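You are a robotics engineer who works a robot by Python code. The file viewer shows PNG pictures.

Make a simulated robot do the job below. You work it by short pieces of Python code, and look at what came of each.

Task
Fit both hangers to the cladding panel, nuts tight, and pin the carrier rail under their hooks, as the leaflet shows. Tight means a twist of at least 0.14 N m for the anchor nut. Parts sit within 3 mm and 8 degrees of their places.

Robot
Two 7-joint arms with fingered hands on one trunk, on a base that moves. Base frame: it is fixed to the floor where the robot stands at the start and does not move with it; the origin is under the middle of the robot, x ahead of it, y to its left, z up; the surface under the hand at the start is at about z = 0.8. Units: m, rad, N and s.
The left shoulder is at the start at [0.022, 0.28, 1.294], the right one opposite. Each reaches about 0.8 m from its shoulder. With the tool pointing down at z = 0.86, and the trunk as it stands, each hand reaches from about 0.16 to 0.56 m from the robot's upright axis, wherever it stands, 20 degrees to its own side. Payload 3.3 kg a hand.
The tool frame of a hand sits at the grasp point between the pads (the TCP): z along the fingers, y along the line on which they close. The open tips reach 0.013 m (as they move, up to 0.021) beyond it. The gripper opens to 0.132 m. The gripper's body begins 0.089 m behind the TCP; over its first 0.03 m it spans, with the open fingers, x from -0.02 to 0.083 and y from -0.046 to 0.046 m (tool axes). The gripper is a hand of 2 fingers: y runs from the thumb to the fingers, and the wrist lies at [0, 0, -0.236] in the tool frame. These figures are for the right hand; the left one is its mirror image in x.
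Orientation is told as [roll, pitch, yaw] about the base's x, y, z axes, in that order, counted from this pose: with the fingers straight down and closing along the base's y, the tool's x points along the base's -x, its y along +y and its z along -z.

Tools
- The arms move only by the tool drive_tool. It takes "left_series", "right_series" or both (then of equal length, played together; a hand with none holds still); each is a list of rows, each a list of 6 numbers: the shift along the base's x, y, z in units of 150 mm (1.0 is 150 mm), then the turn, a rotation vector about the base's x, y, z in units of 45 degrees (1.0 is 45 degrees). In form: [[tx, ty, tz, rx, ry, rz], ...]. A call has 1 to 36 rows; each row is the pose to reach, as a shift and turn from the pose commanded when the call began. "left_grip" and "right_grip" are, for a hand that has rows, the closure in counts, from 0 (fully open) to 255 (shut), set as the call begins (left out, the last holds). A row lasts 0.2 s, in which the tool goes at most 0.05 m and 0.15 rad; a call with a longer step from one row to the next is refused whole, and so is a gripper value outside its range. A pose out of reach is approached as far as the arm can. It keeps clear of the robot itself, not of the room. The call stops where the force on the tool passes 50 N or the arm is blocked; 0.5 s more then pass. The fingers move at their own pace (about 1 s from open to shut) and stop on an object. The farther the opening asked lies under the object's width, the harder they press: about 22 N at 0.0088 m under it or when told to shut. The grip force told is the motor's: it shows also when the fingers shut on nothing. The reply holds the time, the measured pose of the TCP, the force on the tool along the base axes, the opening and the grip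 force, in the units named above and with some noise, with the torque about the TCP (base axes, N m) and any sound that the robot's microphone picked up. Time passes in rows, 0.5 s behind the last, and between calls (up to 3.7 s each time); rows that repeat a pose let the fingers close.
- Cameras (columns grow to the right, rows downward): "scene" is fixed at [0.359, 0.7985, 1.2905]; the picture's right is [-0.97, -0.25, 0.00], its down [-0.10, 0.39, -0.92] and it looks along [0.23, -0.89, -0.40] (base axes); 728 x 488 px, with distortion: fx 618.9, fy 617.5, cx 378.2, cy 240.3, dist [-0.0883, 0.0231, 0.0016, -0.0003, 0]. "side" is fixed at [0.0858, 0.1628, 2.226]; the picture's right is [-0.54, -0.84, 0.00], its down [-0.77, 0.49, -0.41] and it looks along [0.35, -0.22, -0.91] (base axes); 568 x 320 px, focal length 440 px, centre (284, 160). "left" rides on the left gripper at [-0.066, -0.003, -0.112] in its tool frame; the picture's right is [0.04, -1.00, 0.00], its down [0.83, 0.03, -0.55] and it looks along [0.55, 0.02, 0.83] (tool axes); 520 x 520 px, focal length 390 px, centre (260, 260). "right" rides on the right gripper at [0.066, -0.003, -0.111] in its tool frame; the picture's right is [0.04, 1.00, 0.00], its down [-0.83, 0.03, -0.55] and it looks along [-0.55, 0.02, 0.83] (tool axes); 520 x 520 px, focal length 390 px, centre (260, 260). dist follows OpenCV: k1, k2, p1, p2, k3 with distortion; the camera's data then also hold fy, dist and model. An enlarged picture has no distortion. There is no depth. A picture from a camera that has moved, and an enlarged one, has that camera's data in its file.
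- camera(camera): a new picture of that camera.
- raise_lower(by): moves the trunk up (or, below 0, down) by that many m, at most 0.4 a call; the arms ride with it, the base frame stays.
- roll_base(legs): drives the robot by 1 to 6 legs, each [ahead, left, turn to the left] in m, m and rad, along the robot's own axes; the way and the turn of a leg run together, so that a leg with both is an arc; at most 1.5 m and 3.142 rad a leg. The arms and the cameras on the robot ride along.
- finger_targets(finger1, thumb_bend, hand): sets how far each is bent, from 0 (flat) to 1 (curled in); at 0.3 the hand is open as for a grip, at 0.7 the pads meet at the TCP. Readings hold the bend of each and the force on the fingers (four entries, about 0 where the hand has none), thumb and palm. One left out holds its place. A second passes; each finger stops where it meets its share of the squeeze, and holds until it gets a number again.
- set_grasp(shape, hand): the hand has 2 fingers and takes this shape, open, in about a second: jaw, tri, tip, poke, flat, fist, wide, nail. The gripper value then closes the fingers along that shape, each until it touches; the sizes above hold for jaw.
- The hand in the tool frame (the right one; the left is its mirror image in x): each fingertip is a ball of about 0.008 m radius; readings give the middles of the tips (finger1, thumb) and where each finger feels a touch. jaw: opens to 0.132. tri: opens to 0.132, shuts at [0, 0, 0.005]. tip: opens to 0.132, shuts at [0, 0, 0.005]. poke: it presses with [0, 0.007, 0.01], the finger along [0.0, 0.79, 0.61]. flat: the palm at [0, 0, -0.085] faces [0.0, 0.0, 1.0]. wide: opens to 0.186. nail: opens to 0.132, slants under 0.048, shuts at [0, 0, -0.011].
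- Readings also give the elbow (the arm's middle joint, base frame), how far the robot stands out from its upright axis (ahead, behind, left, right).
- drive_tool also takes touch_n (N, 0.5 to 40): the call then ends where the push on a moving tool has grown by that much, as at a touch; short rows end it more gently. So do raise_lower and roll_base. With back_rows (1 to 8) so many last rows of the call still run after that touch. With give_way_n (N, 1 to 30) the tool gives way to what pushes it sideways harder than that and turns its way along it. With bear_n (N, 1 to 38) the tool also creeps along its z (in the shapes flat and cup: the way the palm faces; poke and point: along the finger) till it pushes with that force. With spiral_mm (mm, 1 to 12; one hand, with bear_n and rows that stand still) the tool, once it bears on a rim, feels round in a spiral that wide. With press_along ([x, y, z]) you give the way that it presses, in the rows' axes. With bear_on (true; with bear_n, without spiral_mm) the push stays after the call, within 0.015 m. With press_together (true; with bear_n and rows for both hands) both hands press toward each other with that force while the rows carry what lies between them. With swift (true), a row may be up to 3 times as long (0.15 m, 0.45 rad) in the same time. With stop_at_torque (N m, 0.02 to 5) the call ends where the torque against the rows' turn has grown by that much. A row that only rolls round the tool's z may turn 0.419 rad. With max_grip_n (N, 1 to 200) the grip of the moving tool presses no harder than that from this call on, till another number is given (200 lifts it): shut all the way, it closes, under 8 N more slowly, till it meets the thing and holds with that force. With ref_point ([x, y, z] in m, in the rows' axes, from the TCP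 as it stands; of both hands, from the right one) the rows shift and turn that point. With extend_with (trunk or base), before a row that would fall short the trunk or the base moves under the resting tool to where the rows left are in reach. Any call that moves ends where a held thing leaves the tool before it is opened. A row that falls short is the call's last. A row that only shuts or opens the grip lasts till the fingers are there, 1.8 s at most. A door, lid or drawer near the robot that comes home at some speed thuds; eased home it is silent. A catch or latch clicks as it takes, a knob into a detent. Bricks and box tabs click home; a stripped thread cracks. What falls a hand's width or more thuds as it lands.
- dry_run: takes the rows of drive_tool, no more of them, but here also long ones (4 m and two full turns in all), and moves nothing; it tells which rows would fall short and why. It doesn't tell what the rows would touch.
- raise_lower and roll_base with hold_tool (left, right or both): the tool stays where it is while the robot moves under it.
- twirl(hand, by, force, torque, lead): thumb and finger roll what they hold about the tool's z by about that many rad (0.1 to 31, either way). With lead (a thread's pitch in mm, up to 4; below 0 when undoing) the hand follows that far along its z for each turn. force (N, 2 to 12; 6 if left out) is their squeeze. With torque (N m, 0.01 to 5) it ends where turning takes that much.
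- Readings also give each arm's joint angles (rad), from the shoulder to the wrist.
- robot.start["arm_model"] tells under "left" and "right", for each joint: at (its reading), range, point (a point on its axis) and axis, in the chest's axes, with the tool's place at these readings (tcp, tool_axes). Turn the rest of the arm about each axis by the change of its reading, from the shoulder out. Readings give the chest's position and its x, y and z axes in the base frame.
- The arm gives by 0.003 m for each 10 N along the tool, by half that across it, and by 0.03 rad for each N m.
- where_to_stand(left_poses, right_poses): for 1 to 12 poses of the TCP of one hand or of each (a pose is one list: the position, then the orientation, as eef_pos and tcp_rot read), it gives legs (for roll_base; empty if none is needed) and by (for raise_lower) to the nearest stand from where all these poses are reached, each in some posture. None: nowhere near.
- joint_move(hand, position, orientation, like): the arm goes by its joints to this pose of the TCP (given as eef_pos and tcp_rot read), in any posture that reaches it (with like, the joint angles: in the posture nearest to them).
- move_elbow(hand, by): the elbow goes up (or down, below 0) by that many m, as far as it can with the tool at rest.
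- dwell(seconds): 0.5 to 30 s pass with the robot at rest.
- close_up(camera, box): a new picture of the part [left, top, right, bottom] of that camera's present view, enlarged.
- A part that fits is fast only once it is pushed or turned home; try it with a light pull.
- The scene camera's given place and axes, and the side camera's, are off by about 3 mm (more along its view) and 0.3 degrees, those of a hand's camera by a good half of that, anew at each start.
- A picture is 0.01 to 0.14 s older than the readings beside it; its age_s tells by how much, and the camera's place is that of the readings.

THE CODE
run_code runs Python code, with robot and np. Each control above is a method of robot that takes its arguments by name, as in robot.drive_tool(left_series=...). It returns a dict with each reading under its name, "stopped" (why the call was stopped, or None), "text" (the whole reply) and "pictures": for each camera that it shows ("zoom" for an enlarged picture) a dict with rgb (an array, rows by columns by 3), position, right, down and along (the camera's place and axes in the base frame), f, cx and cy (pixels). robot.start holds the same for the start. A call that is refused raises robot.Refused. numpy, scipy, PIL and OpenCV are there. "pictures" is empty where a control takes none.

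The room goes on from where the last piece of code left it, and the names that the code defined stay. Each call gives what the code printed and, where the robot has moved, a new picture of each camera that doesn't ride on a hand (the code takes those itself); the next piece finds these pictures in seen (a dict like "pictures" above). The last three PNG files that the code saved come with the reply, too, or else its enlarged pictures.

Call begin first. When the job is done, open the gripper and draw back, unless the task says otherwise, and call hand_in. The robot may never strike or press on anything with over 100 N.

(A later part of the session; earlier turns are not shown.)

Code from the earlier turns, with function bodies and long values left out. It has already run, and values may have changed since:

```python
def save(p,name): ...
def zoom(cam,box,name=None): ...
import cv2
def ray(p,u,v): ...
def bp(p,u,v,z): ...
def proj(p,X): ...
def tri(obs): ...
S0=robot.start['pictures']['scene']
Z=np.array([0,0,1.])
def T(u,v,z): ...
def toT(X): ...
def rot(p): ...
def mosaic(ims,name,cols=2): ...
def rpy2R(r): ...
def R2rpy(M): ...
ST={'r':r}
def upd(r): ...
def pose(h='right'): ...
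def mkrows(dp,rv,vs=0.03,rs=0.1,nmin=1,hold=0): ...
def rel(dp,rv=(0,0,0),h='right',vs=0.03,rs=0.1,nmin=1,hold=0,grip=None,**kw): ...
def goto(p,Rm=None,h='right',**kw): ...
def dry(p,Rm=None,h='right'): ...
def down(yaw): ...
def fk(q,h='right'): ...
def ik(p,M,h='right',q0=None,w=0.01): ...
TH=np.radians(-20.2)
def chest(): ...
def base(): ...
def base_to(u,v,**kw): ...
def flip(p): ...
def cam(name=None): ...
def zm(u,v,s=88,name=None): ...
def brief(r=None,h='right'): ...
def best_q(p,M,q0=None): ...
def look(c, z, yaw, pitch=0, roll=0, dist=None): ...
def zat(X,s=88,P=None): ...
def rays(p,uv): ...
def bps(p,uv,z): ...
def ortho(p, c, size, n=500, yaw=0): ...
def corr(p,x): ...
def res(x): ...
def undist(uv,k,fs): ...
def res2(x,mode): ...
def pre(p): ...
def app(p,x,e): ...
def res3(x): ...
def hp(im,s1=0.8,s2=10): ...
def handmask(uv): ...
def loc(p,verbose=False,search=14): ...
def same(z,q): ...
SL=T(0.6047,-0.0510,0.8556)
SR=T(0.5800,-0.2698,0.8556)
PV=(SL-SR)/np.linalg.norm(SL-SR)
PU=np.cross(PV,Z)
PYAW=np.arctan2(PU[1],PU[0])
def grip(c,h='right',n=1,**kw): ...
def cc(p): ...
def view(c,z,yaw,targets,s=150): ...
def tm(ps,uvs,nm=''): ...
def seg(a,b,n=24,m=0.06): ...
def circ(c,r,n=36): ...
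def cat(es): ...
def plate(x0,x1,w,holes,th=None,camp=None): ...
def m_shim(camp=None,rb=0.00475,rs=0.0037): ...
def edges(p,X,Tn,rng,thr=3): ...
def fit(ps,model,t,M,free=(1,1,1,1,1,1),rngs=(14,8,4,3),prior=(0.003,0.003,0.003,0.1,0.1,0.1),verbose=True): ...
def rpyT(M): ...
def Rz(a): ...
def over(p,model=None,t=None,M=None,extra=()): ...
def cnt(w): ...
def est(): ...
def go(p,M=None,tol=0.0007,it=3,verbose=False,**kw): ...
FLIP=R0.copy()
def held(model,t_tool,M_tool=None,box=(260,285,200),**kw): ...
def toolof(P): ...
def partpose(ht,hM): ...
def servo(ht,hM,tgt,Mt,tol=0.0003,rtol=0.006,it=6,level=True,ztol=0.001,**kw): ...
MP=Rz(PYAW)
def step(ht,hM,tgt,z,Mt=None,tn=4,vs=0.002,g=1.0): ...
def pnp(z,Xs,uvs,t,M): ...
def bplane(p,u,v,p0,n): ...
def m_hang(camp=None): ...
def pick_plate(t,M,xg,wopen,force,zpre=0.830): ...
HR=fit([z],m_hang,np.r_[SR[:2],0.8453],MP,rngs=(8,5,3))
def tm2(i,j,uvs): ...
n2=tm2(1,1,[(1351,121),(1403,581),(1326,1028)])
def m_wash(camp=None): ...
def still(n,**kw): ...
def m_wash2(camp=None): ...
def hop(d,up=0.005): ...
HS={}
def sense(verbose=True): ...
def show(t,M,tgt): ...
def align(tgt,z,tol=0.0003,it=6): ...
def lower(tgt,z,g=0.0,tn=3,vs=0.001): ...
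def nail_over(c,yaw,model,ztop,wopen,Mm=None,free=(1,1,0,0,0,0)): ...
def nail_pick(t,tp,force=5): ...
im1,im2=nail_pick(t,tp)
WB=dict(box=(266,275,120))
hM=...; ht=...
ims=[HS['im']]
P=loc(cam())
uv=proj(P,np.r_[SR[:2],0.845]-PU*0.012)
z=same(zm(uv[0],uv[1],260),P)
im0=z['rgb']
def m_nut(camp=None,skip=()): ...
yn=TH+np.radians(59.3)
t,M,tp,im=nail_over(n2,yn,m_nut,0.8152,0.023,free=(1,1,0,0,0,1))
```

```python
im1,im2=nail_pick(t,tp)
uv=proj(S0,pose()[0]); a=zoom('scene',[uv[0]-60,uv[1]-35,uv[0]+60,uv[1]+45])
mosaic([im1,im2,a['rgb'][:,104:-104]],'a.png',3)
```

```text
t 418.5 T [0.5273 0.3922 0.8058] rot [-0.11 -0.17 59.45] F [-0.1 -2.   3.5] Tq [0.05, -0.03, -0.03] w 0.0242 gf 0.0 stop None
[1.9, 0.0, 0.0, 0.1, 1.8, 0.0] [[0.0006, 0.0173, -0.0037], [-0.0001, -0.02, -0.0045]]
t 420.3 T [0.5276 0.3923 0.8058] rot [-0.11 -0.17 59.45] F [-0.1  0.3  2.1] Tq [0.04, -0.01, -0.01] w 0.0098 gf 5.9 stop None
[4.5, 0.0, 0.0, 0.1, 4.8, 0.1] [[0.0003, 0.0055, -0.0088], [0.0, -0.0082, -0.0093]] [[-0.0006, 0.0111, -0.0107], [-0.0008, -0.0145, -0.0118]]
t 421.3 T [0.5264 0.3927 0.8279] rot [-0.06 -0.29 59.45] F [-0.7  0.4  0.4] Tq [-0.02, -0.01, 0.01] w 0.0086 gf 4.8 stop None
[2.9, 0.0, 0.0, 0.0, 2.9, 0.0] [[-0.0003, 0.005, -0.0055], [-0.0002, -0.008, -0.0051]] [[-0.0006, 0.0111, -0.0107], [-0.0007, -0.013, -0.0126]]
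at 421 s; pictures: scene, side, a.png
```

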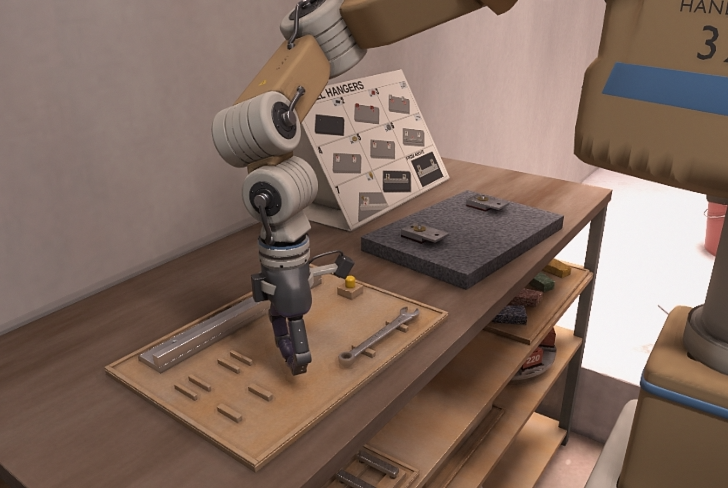

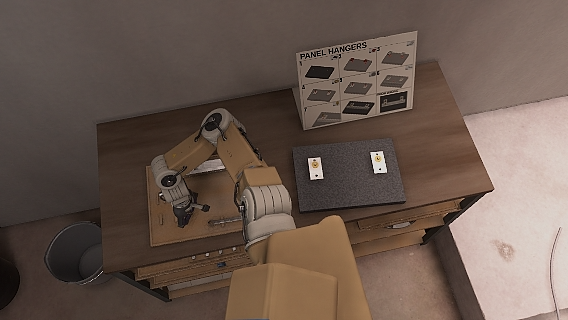

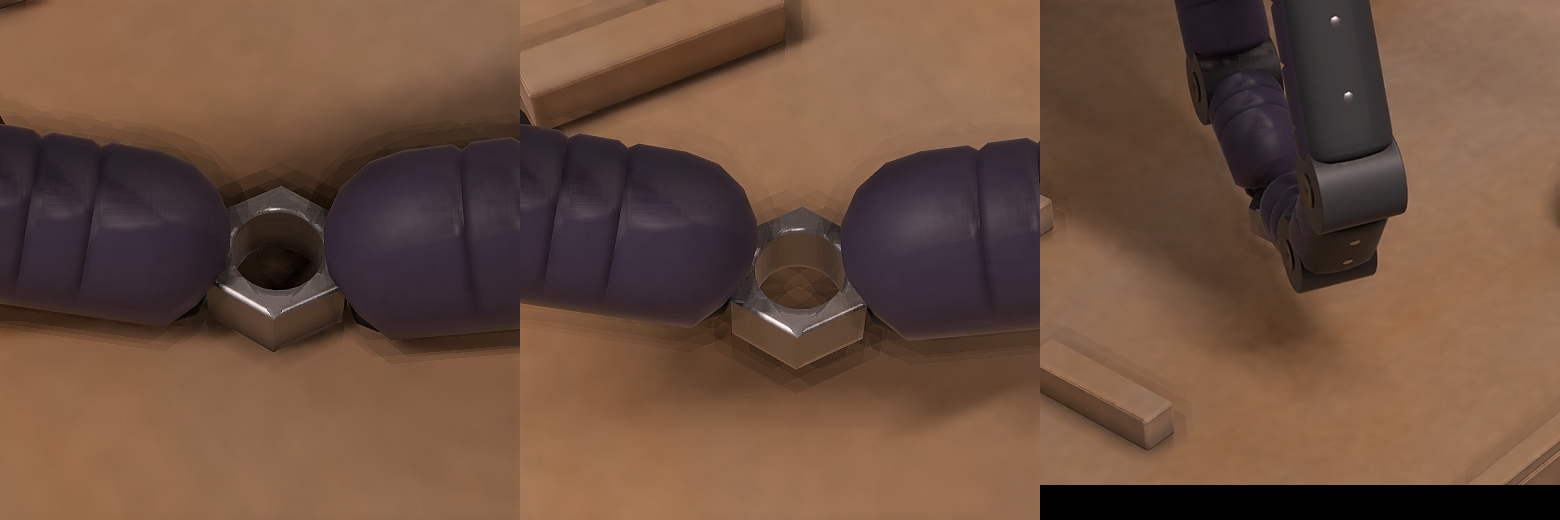

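```python
def m_nuth(camp=None):
    cs=[0.0074*np.array([np.cos(a),np.sin(a),0]) for a in np.radians(np.arange(0,360,60))]; es=[]
    es+=[seg(cs[0],cs[1],14,0.08),seg(cs[5],cs[0],14,0.08)]
    es=[(es[0][0][:10],es[0][1][:10]),(es[1][0][-10:],es[1][1][-10:])]
    for a,b in [(cs[2],cs[3]),(cs[3],cs[4])]:
        es.append(seg(a*1.01-Z*0.0063,b*1.01-Z*0.0063,14,0.1))
    for k in (2,3,4): es.append(seg(cs[k]*1.01-Z*0.001,cs[k]*1.01-Z*0.006,8,0.1))
    X,Tn=circ((0,0,0),0.0043,40); k=(X[:,0]<0.001); es.append((X[k],Tn[k]))
    return cat(es)
NB=dict(box=(266,272,88))
ht=np.array([0.0,-0.0017,-0.0057]);hM=FLIP
ims=[]
for i in range(3):
    ht,hM,im=held(m_nuth,ht,hM,prior=(0.002,0.002,0.002,0.1,0.1,0.1),rngs=(25,14,8,4,3),**NB); ims.append(im)
    r=upd(robot.dwell(seconds=2)); print(r['right_width'],r['right_finger forces'],r['right_touch'])
mosaic(ims,'a.png',3)
```

```text
held at [ 1.   -1.32 -7.38] rpy [ 0.34 -0.37 -0.17]
0.0086 [2.8, 0.0, 0.1, 0.0, 3.0, 0.1] [[0.0003, 0.0059, -0.0047], [-0.0003, -0.0077, -0.0047]]
held at [ 1.01 -1.32 -7.37] rpy [ 0.33 -0.36 -0.17]
0.0086 [2.9, 0.1, 0.0, 0.0, 2.8, 0.0] [[-0.0001, 0.0052, -0.0055], [-0.0006, -0.008, -0.0049]]
held at [ 1.   -1.32 -7.35] rpy [ 0.27 -0.33 -0.19]
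0.0086 [2.8, 0.0, 0.0, 0.0, 2.9, 0.0] [[-0.0001, 0.0048, -0.0049], [0.0001, -0.007, -0.0049]]
at 427 s; pictures: scene, side, a.png
```

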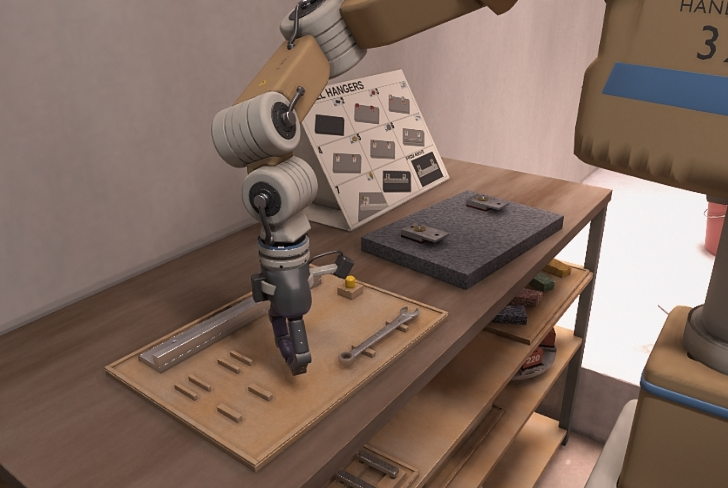

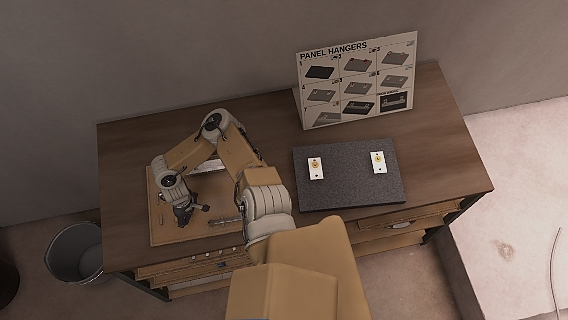

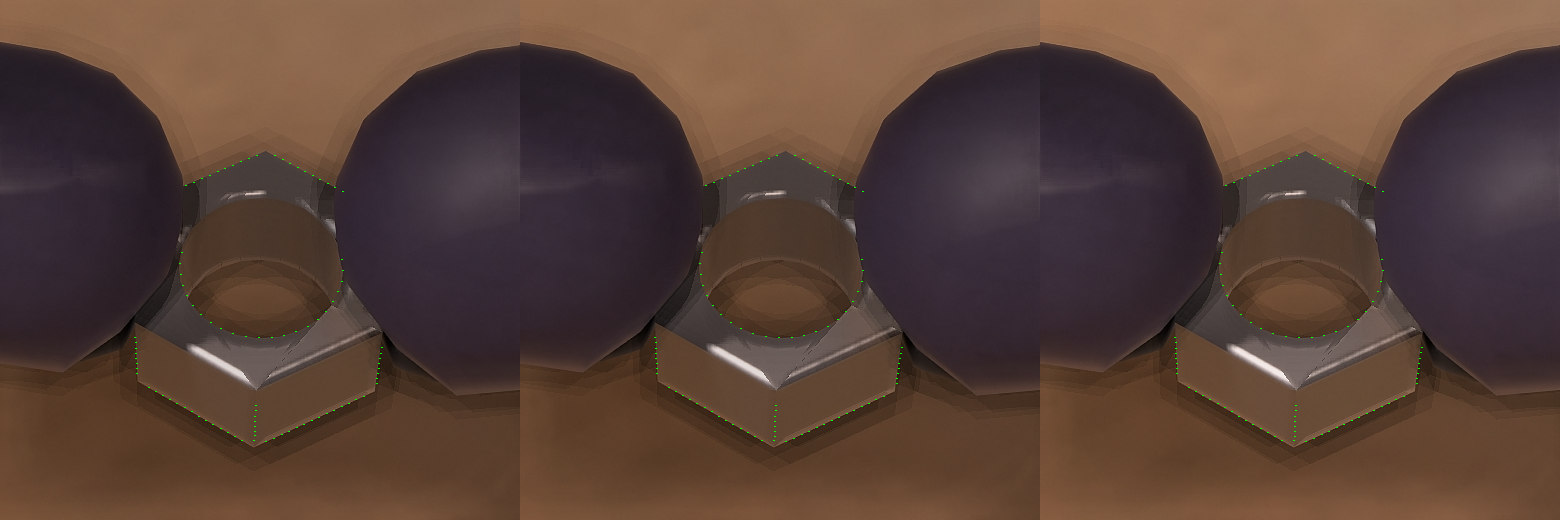

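```python
P=cc(cam()); z=same(zm(260,270,160),P); tp,tR=toolof(P)
o,d=ray(z,279,249); o=tR.T@(o-tp); d=tR.T@d; print('on the floor',(o+d*(-0.0094-o[2])/d[2])*1000)
o,d=ray(z,800-520,271); o=tR.T@(o-tp); d=tR.T@d; print([((o+d*(zz-o[2])/d[2])*1000).round(2) for zz in (-0.0074,-0.0065,-0.0057)])
goto(T(0.56,0.36,0.89),down(TH+np.radians(140)),vs=0.015,rs=0.1)
base_to(0.05,-0.28); brief()
ys=TH+np.radians(215)
print(dry(np.r_[SL[:2],0.88],down(ys)))
r=goto(np.r_[SL[:2],0.88],down(ys),vs=0.015); brief(r); print(r['right_joint angles'],r.get("right joints allow a turn about the tool's z of"))
ht,hM,im=held(m_nuth,ht,hM,prior=(0.002,0.002,0.002,0.1,0.1,0.1),rngs=(25,14,8,4,3),**NB); save({'rgb':im},'a.png')
```

```text
on the floor [-0.1444 -1.1573 -9.4   ]
[array([ 1.09, -1.32, -7.4 ]), array([ 0.54, -1.32, -6.5 ]), array([ 0.05, -1.32, -5.7 ])]
base [ 0.0486 -0.2769 90.7311] None
t 433.6 T [ 0.5582 -0.0453  0.8904] rot [  0.17  -0.11 139.78] F [ 0.1 -0.5 -0.7] Tq [-0.01, 0.04, -0.01] w 0.0086 gf 5.0 stop None
every row is in reach
right fingertips at the last pose, as now bent (base frame): [[0.553, -0.268, 0.89], [0.547, -0.245, 0.891]]
t 436.7 T [ 0.6046 -0.0497  0.8784] rot [  -0.23    0.11 -144.87] F [ 0.8 -0.  -0.1] Tq [0.01, -0.01, 0.05] w 0.0086 gf 5.3 stop None
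[0.34, 1.534, -0.922, 1.712, -0.988, -0.113, -2.044] [5.061, -0.873]
held at [ 0.89 -1.35 -7.05] rpy [ 0.27 -0.26 -0.16]
at 437 s; pictures: scene, side, a.png
```

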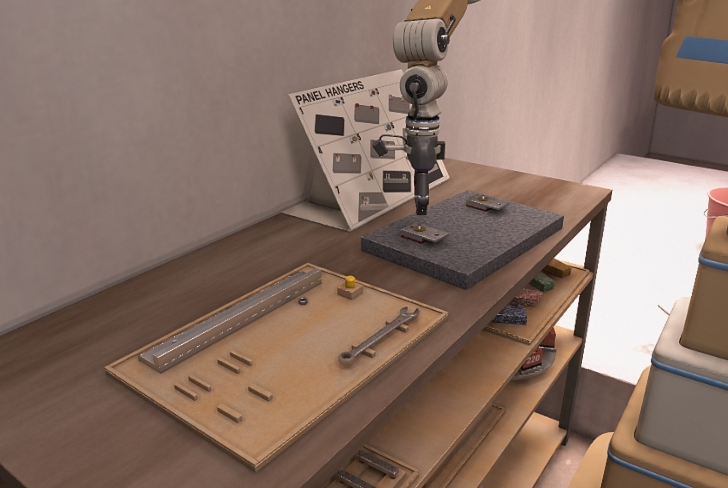

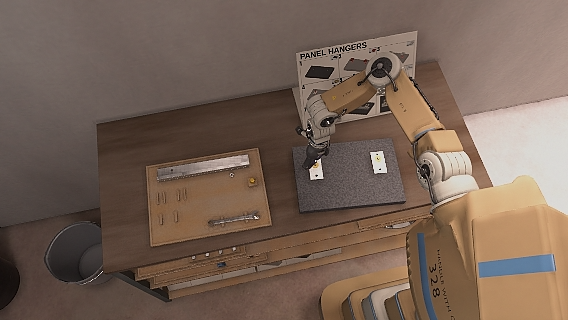

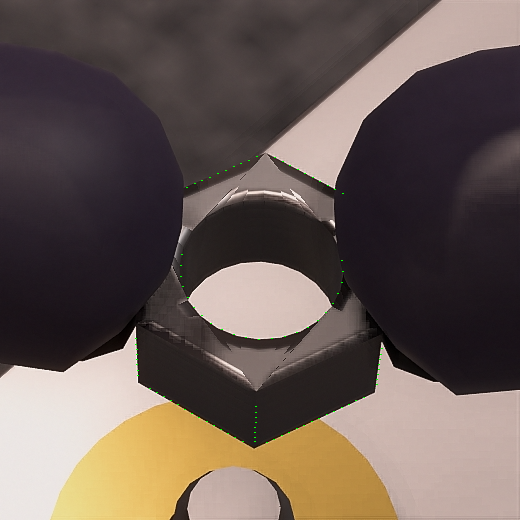

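```python
HS.update(model=m_nuth,box=NB['box'],t=ht,M=hM,z=-0.0058,kw=dict(prior=(0.002,0.002,0.002,0.05,0.05,0.1),rngs=(25,14,8,4,3)),extra=[SL])
t,M,P=align(SL,SL[2]+0.0065+0.002,tol=0.0004,it=7)
def sz(X,w=40):
    uv=proj(S0,X); return zoom('scene',[uv[0]-w*1.5,uv[1]-w,uv[0]+w*1.5,uv[1]+w])['rgb']
a=sz(SL); a=cv2.resize(a[112:372,234:494],(520,520),interpolation=cv2.INTER_CUBIC)
mosaic([HS['im'],a],'a.png')
```

```text
z 0.885 err [ 0.71 -0.89] rpy [   0.12   -0.23 -144.95] held [ 0.12 -1.35 -5.8 ] F [ 0.8 -0.  -0.1] w 0.0086 
  z 0.8646 err [-0.88  0.13] rpy [   0.04    0.09 -145.14] held [ 0.12 -1.34 -5.8 ] F [-0.4 -0.3  0. ] w 0.0086 
  z 0.8646 err [ 0.31 -0.9 ] rpy [   0.07    0.05 -145.09] held [ 0.12 -1.36 -5.8 ] F [ 0.5  0.2 -0.2] w 0.0086 
  z 0.8636 err [0.05 0.54] rpy [  -0.04    0.12 -145.15] held [ 0.12 -1.32 -5.8 ] F [ 0.4 -0.  -0.3] w 0.0086 
  z 0.8641 err [0.13 0.07] rpy [   0.03    0.07 -145.07] held [ 0.13 -1.33 -5.8 ] F [ 1.5 -1.3  0.1] w 0.0086
at 442 s; pictures: scene, side, a.png
```

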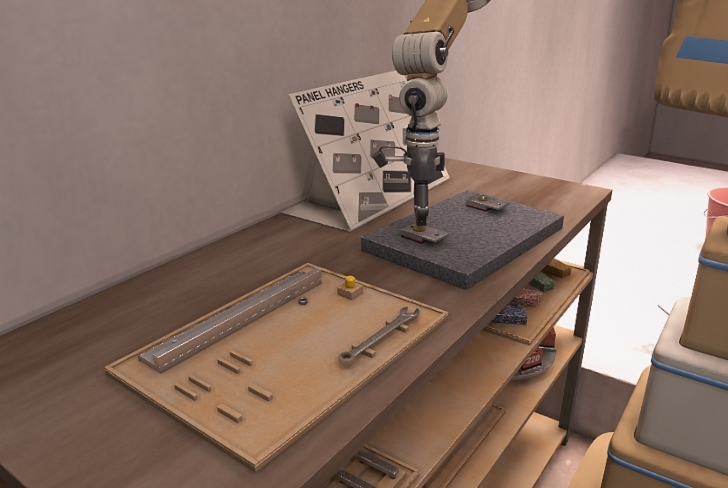

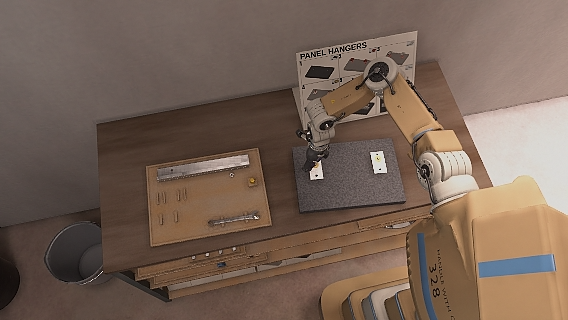

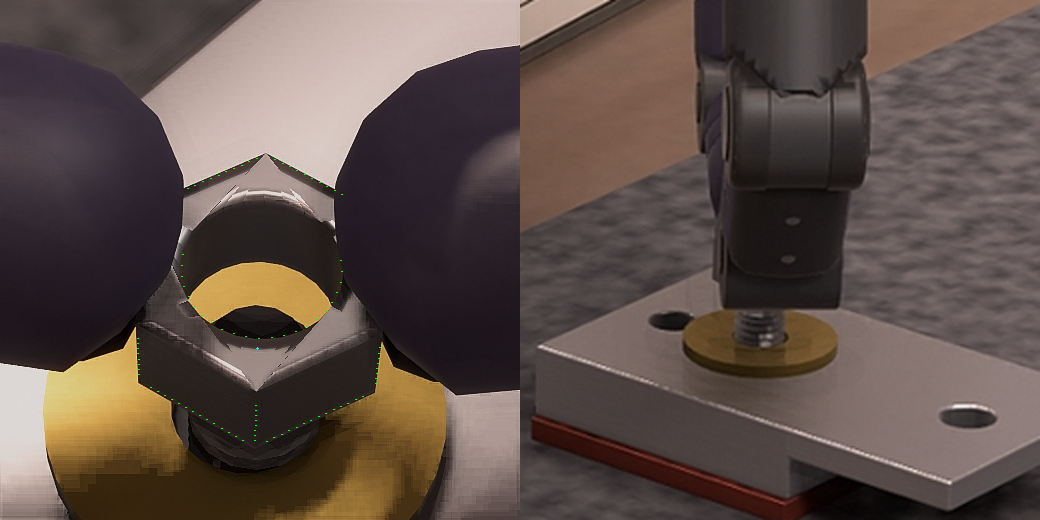

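```python
ims=[]
t,M,r=lower(SL,0.8612,tn=2); ims.append(HS['im'])
if not r['stopped']:
    t,M,r=lower(SL,0.858,tn=2,g=0.3); ims.append(HS['im'])
print(r['text'][-400:]); print(r['right_finger forces'],r['right_touch'])
mosaic(ims,'a.png')
```

```text
z 0.8612 err [-0.14  0.06] rpy [   0.2     0.05 -145.15] held [ 0.12 -1.34 -5.8 ] F [-0.4  0.2 -0.2] w 0.0086 
  z 0.8594 err [-0.3  -0.14] rpy [  -0.06   -0.53 -144.98] held [ 0.3  -1.28 -5.8 ] F [ 0.8  0.3 -0.1] w 0.0081 STOP
]
robot x, y, heading: [-0.0499, -0.2763, 1.231]
stands out: [0.375, 0.309, 0.519, 0.638]
chest position: [-0.0452, -0.2721, 1.3229]
chest axes: [[0.3338, 0.9426, -0.0074], [-0.9427, 0.3338, 0.0014], [0.0038, 0.0065, 1.0]]
stops so far: 1
stopped in row 4 (right hand): the force on the tool changed by as much as was asked; the commanded pose now lies on the row's line, as far along as the tool got
[2.6, 0.0, 0.0, 0.1, 3.1, 0.0] [[0.0004, 0.0048, -0.0044], [0.0002, -0.0074, -0.0042]]
at 444 s; pictures: scene, side, a.png
```

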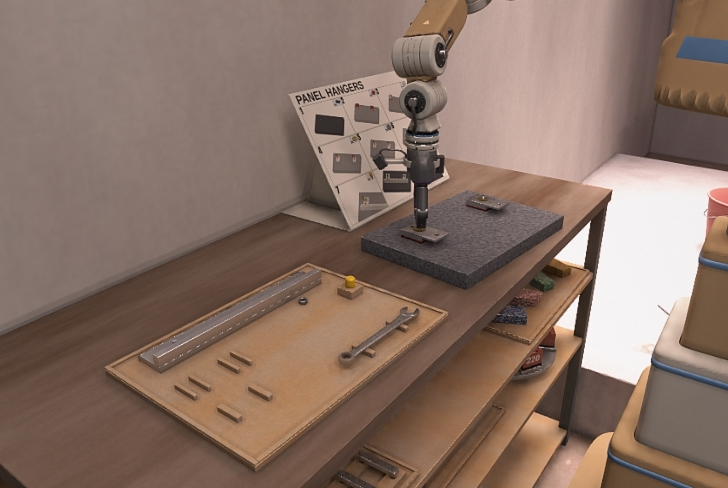

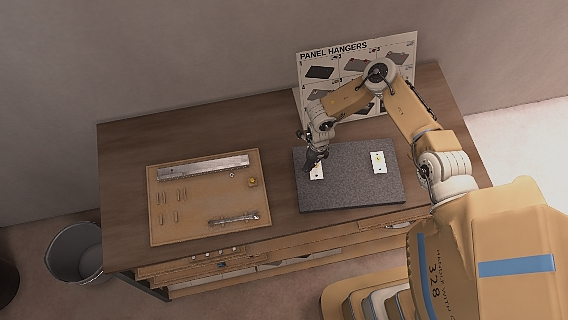

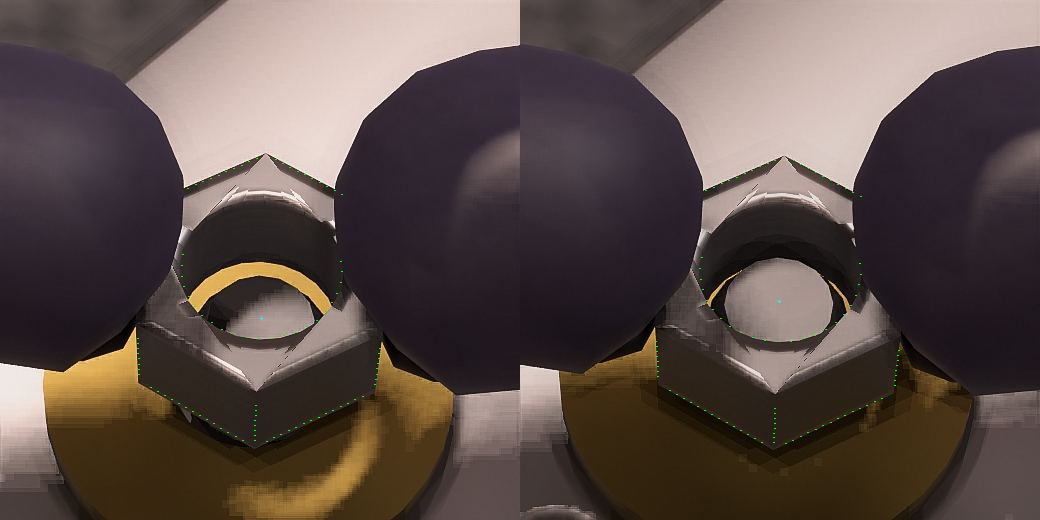

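```python
def turn(ang,c,per=0.14,dz=0,**kw):
    # clockwise from above by ang about the vertical through c (given from the TCP)
    n=int(np.ceil(abs(ang)/per))
    rows=[[0,0,float(dz*k/n/0.15),0,0,float(-ang*k/n/(np.pi/4))] for k in range(1,n+1)]
    if c is not None: kw['ref_point']=[float(x) for x in c]
    return upd(robot.drive_tool(right_series=rows,**kw))
ims=[]
for i in range(2):
    c=pose()[1]@HS['t']
    r=turn(2.3,c,bear_n=2,stop_at_torque=0.12); brief(r)
    t,M,P=sense(); show(t,M,SL); ims.append(HS['im'])
    if r['stopped']: break
mosaic(ims,'a.png')
```

```text
t 448.5 T [ 0.6032 -0.05    0.8535] rot [-0.06  0.11 83.  ] F [-0.1 -2.1  2.5] Tq [0.0, -0.03, 0.0] w 0.007 gf 5.3 stop None
  z 0.8592 err [-0.05  0.37] rpy [-0.05 -0.52 83.63] held [ 0.8  -1.22 -5.8 ] F [-0.1 -2.1  2.5] w 0.007 
t 452.3 T [ 0.6063 -0.0502  0.8526] rot [ -0.29   0.06 -48.5 ] F [-0.2  2.4  1.3] Tq [-0.02, 0.05, 0.02] w 0.0069 gf 5.4 stop None
  z 0.8589 err [ 0.23 -0.37] rpy [ -0.05  -0.46 -47.83] held [ 1.29 -1.08 -5.8 ] F [-0.2  2.4  1.3] w 0.0069
at 452 s; pictures: scene, side, a.png
```

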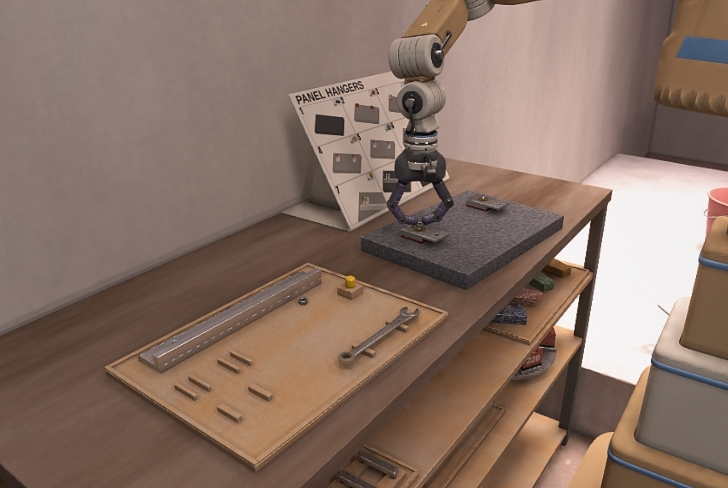

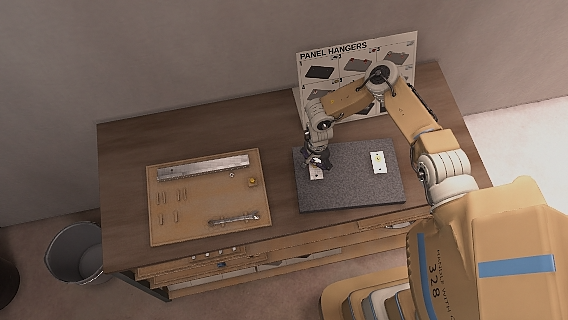

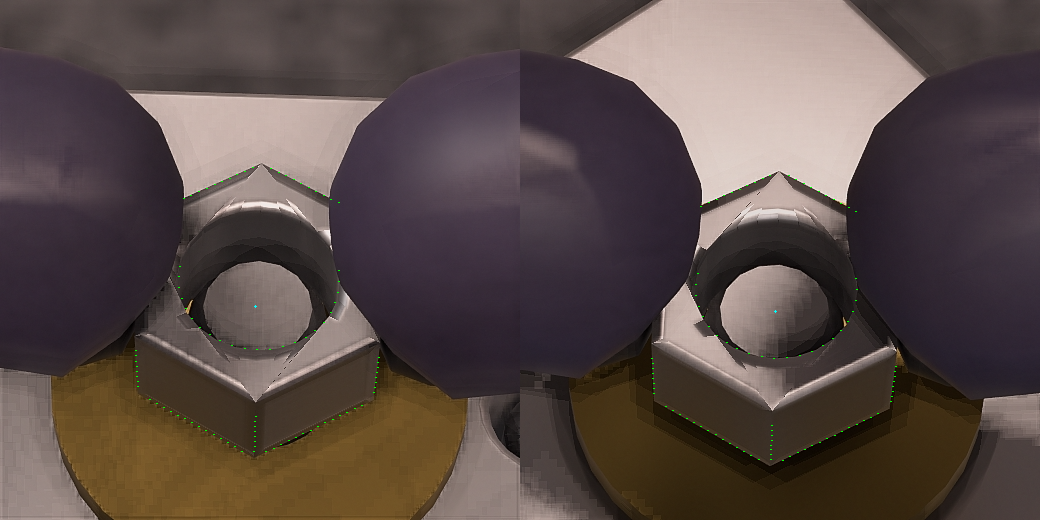

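```python
def nutstate(S,z0,yaw0=None):
    P=loc(cam()); uv=proj(P,np.r_[S[:2],z0-0.002]); z=same(zm(uv[0],uv[1],88),P); tp,tR=toolof(P)
    ty=R2rpy(tR)[2]; best=None
    for dy in (np.radians(np.arange(-30,30,10)) if yaw0 is None else [yaw0-ty]):
        t,M=fit([z],m_nut,np.r_[S[:2],z0],Rz(ty+dy),free=(1,1,1,0,0,1),prior=(0.00003,0.00003,0.003,1,1,0.3),rngs=(20,12,6,3),verbose=False)
        X,Tn=m_nut(M.T@(z['position']-t)); e,n,ok=edges(z,X@M.T+t,Tn@M.T,4); sc=(ok&(np.linalg.norm(e-proj(z,X@M.T+t),axis=1)<2)).mean()
        if best is None or sc>best[0]: best=(sc,t,M)
    sc,t,M=best; ny=np.arctan2(M[1,0],M[0,0]); dy=(ny-ty+np.pi/6)%(np.pi/3)-np.pi/6
    print('  nut top z',t[2].round(4),'xy',(toT(t-S)[:2]*1000).round(2),'yaw',round(np.degrees(ny-TH)%60,1),'vs hand',np.degrees(dy).round(1),'score',sc.round(2),'| tcp',(toT(tp-S)[:2]*1000).round(2),tp[2].round(4))
    return t[2],dy,tp,over(z,m_nut,t,M)
def spin(ang,**kw):
    n=int(np.ceil(abs(ang)/0.35)); return upd(robot.drive_tool(right_series=[[0,0,0,0,0,float(-ang*k/n/(np.pi/4))] for k in range(1,n+1)],**kw))
r=grip(cnt(0.024)); brief(r)
nz,dy,tp,im0=nutstate(SL,0.8582)
rel(np.r_[(SL-tp)[:2],0.849-tp[2]])
r=spin(-np.radians(300)); brief(r); print(r['right_joint angles'])
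nz,dy,tp,im1=nutstate(SL,nz)
mosaic([im0,im1],'a.png')
```

```text
t 453.4 T [ 0.6065 -0.0521  0.853 ] rot [ -0.34  -0.06 -48.27] F [0.3 0.1 0.4] Tq [0.01, 0.0, 0.02] w 0.0216 gf 0.1 stop None
  nut top z 0.8584 xy [-0.03  0.06] yaw 12.3 vs hand 0.5 score 0.71 | tcp [ 1.95 -0.58] 0.8525
t 457.4 T [ 0.6038 -0.0501  0.8486] rot [  -0.06    0.06 -108.54] F [-0.2 -0.4  0.2] Tq [0.0, 0.02, 0.0] w 0.0217 gf 0.0 stop None
[0.318, 1.456, -0.941, 1.621, -0.946, -0.14, -2.731]
  nut top z 0.8583 xy [0.05 0.04] yaw 12.2 vs hand 0.7 score 0.64 | tcp [-0.18  0.65] 0.8494
at 457 s; pictures: scene, side, a.png
```

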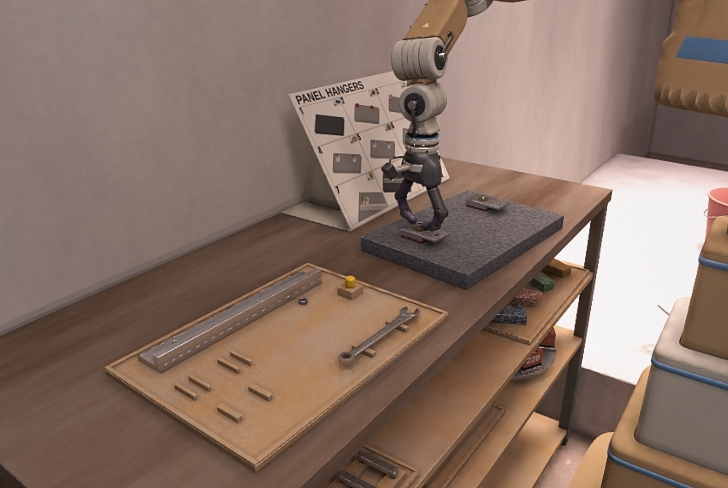

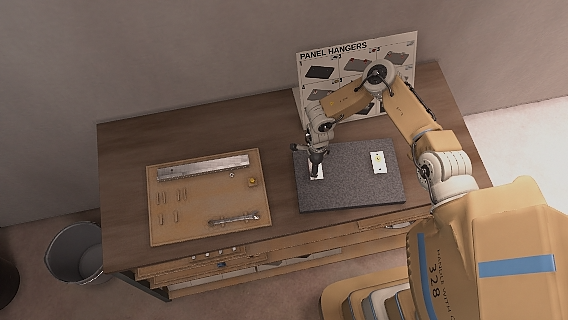

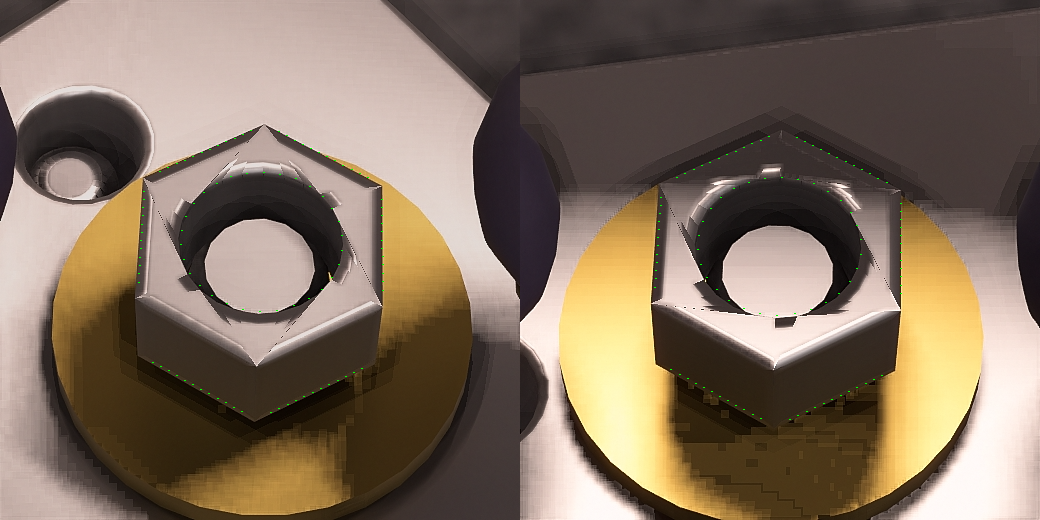

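```python
def tz(r=None):
    r=r or ST['r']; return r['right_ft_torque'][2]
def centre(S,nz,ztcp=0.846,tol=0.0007):
    for k in range(4):
        nz,dy,tp,im=nutstate(S,nz); d=np.r_[(S-tp)[:2],ztcp-tp[2]]
        if np.linalg.norm(d)<tol and abs(dy)<0.03 or k==3: break
        rel(d*(0.8 if np.linalg.norm(d)<0.002 else 1),[0,0,dy if abs(dy)>0.02 else 0],hold=1)
    return nz,im
def stroke(S,nz,ang=300,force=7,lim=0.09):
    nz,im=centre(S,nz)
    r=grip(255,max_grip_n=force); print('  grip',r['right_width'],r['right_finger forces'],r['right_touch'],toT(np.array(r['right_wrist_force'])).round(1))
    y0=R2rpy(pose()[1])[2]; q0=r['right_joint angles'][6]
    n=int(np.ceil(np.radians(ang)/0.2)); r=upd(robot.drive_tool(right_series=[[0,0,-0.0008*k/n/0.15,0,0,float(-np.radians(ang)*k/n/(np.pi/4))] for k in range(1,n+1)],stop_at_torque=lim)); brief(r)
    done=r['right_joint angles'][6]-q0; print('  turned',np.degrees(done).round(1))
    return nz-0.00125*done/2/np.pi,done,r
ims=[]
for i in range(3):
    nz,done,r=stroke(SL,nz)
    if r['stopped']: break
    grip(cnt(0.025)); spin(-np.radians(300)); nz,dy,tp,im=nutstate(SL,nz); ims.append(im)
mosaic(ims+[zm(260,280,120)['rgb']],'a.png')
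```

```text
nut top z 0.8583 xy [0.05 0.04] yaw 12.1 vs hand 0.5 score 0.61 | tcp [-0.18  0.65] 0.8494
  nut top z 0.8583 xy [0.05 0.04] yaw 12.1 vs hand 0.5 score 0.65 | tcp [-0.47 -1.11] 0.8465
  nut top z 0.8582 xy [0.06 0.04] yaw 10.4 vs hand -1.2 score 0.68 | tcp [-0.15 -0.56] 0.8457
  grip 0.0107 [4.0, 0.0, 0.1, 0.0, 2.7, 0.0] [[0.0, 0.0063, -0.0109], [-0.0003, -0.0065, -0.0123]] [ 1.  -0.1 -0.5]
t 465.5 T [ 0.6055 -0.0505  0.8434] rot [ -0.34   0.34 -48.55] F [1.1 2.2 2.6] Tq [-0.03, 0.02, 0.04] w 0.0095 gf 7.4 stop None
  turned 296.8
  nut top z 0.8573 xy [0.07 0.04] yaw 14.4 vs hand 2.7 score 0.61 | tcp [0.38 0.34] 0.8451
  nut top z 0.8573 xy [0.07 0.04] yaw 14.4 vs hand 2.7 score 0.6 | tcp [0.38 0.34] 0.8451
  nut top z 0.8572 xy [0.07 0.04] yaw 12.5 vs hand -1.7 score 0.65 | tcp [-0.19 -0.09] 0.8453
  nut top z 0.8572 xy [0.09 0.03] yaw 12.4 vs hand -0.2 score 0.65 | tcp [ 0.62 -0.25] 0.8466
  nut top z 0.8572 xy [0.09 0.02] yaw 12.3 vs hand -0.4 score 0.69 | tcp [-0.38  0.08] 0.845
  grip 0.0099 [6.2, 0.0, 0.0, 0.0, 3.5, 0.1] [[0.0002, 0.0066, -0.0101], [0.0008, -0.0068, -0.0115]] [ 1.4 -0.2 -0.6]
t 479.1 T [ 0.6053 -0.0508  0.8445] rot [ -0.17  -0.23 -47.7 ] F [1.5 1.  1.3] Tq [-0.02, 0.03, 0.05] w 0.0092 gf 7.0 stop None
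  turned 297.4
  nut top z 0.8561 xy [0.08 0.02] yaw 13.9 vs hand 1.2 score 0.69 | tcp [-0.5  -0.19] 0.8442
  nut top z 0.8561 xy [0.08 0.02] yaw 13.9 vs hand 1.2 score 0.68 | tcp [-0.5  -0.19] 0.8442
  nut top z 0.856 xy [0.06 0.03] yaw 13.8 vs hand 0.1 score 0.65 | tcp [-0.14  0.23] 0.8462
  grip 0.0089 [6.3, 0.1, 0.0, 0.1, 3.7, 0.0] [[-0.0006, 0.0053, -0.008], [-0.0001, -0.0079, -0.0096]] [ 1.7 -0.9  1.2]
t 491.6 T [ 0.6073 -0.0506  0.8461] rot [ -0.11  -0.11 -46.32] F [3.  0.9 2.4] Tq [0.03, -0.01, -0.02] w 0.0088 gf 7.1 stop None
  turned 297.0
  nut top z 0.8551 xy [0.08 0.03] yaw 13.6 vs hand -0.4 score 0.64 | tcp [ 0.66 -0.18] 0.845
at 496 s; pictures: scene, side, a.png
```

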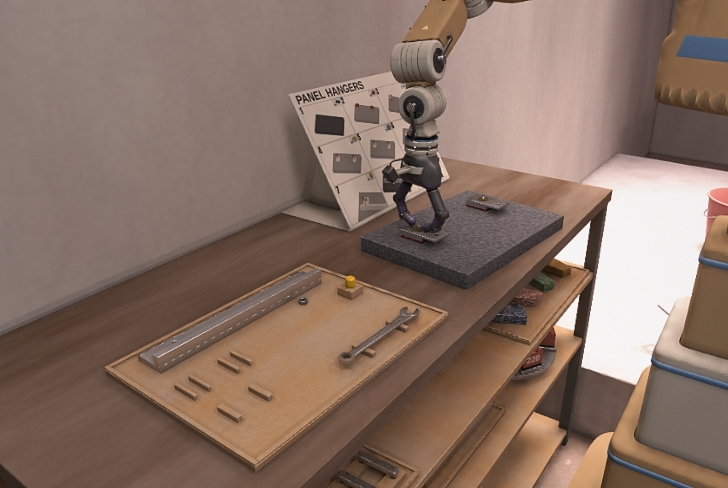

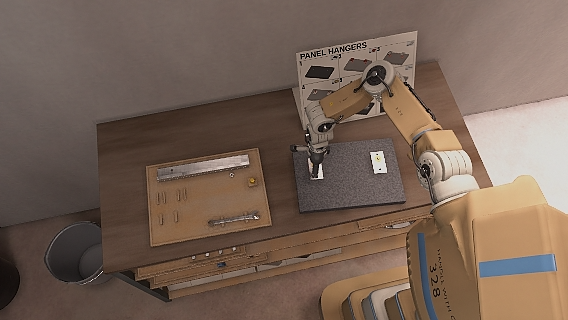

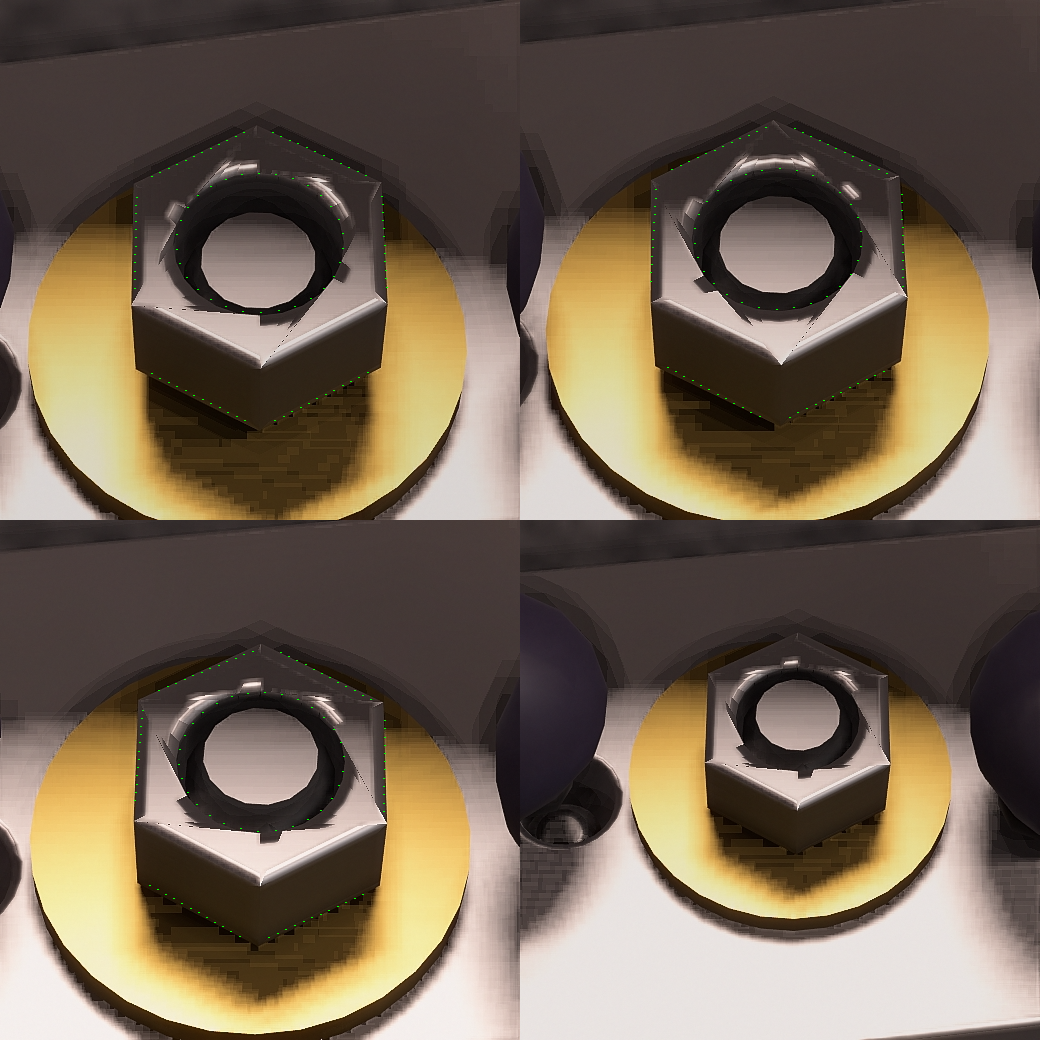

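```python
def stroke(S,nz,ang=300,force=7,lim=0.09,dz=0.0,per=0.15,ztcp=0.8457):
    nz,im=centre(S,nz,ztcp)
    r=grip(255,max_grip_n=force); print('  grip',r['right_width'],r['right_finger forces'],r['right_touch'],toT(np.array(r['right_wrist_force'])).round(1))
    q0=r['right_joint angles'][6]
    n=min(36,int(np.ceil(np.radians(ang)/per))); r=upd(robot.drive_tool(right_series=[[0,0,-dz*k/n/0.15,0,0,float(-np.radians(ang)*k/n/(np.pi/4))] for k in range(1,n+1)],stop_at_torque=lim)); brief(r)
    done=r['right_joint angles'][6]-q0; print('  turned',np.degrees(done).round(1))
    return nz-0.00125*done/2/np.pi,done,r
nz,done,r=stroke(SL,nz,force=8)
r=still(5); print({k:v for k,v in r.items() if 'mean' in k},r['right_ft_torque'],r['right_width'],r['right_touch'])
mosaic([zm(260,280,120)['rgb'],sz(SL)],'a.png')
```

```text
nut top z 0.855 xy [0.07 0.03] yaw 13.4 vs hand -0.7 score 0.62 | tcp [ 0.66 -0.18] 0.845
  nut top z 0.8552 xy [0.04 0.05] yaw 15.7 vs hand 1.8 score 0.64 | tcp [-0.1   0.63] 0.845
  nut top z 0.8551 xy [0.08 0.04] yaw 13.6 vs hand -1.8 score 0.64 | tcp [-0.53  0.65] 0.8464
  nut top z 0.8551 xy [0.07 0.04] yaw 13.6 vs hand -0.4 score 0.67 | tcp [-0.72 -0.33] 0.8457
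  grip 0.0094 [6.9, 0.0, 0.0, 0.0, 4.5, 0.1] [[-0.0014, 0.0065, -0.0081], [0.0012, -0.0081, -0.0076]] [ 1.4 -0.3  1. ]
t 507.1 T [ 0.6052 -0.0511  0.8476] rot [ -0.23  -0.17 -46.49] F [1.4 0.6 2.7] Tq [0.01, -0.03, 0.01] w 0.01 gf 5.5 stop None
  turned 297.9
{'left_mean force': [0.11, 0.16, -0.05], 'right_mean force': [1.09, -0.24, 3.95]} [0.02, 0.0, 0.03] 0.0093 [[-0.0004, 0.0057, -0.0062], [0.0007, -0.0068, -0.0056]]
at 508 s; pictures: scene, side, a.png
```

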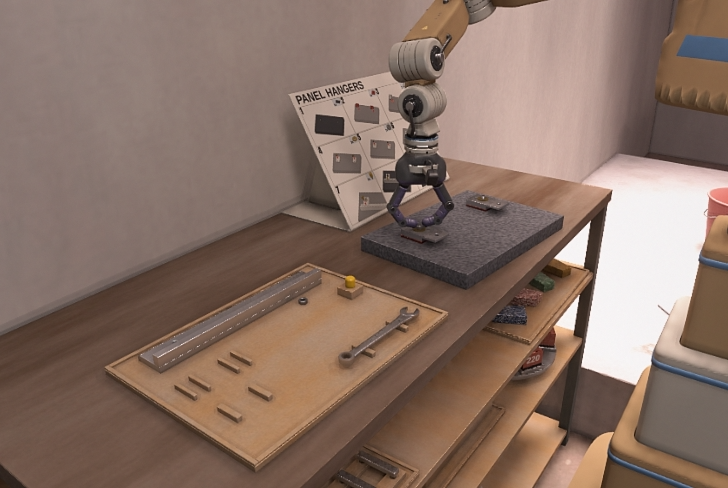

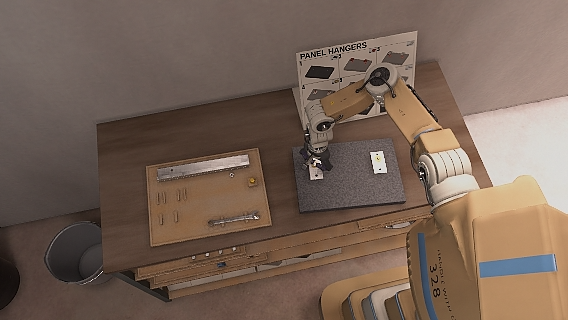

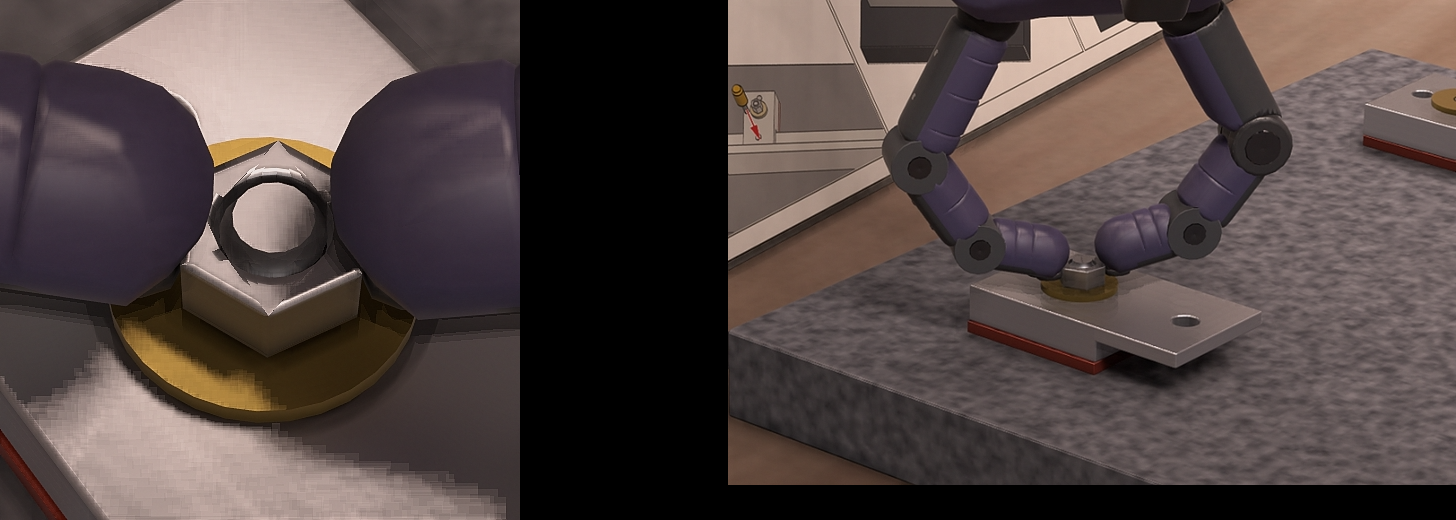

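```python
grip(cnt(0.025)); nz,dy,tp,im0=nutstate(SL,nz); spin(-np.radians(240)); nz,dy,tp,im=nutstate(SL,nz)
a=sz(SL); a=cv2.resize(a[112:372,234:494],(520,520),interpolation=cv2.INTER_CUBIC)
mosaic([im0,im,a],'a.png',3)
```

```text
nut top z 0.8547 xy [-0.03  0.07] yaw 13.2 vs hand 0.1 score 0.84 | tcp [0.76 0.3 ] 0.8484
  nut top z 0.8545 xy [ 0.08 -0.04] yaw 11.6 vs hand -2.2 score 0.75 | tcp [ 0.11 -0.5 ] 0.8458
at 513 s; pictures: scene, side, a.png
```

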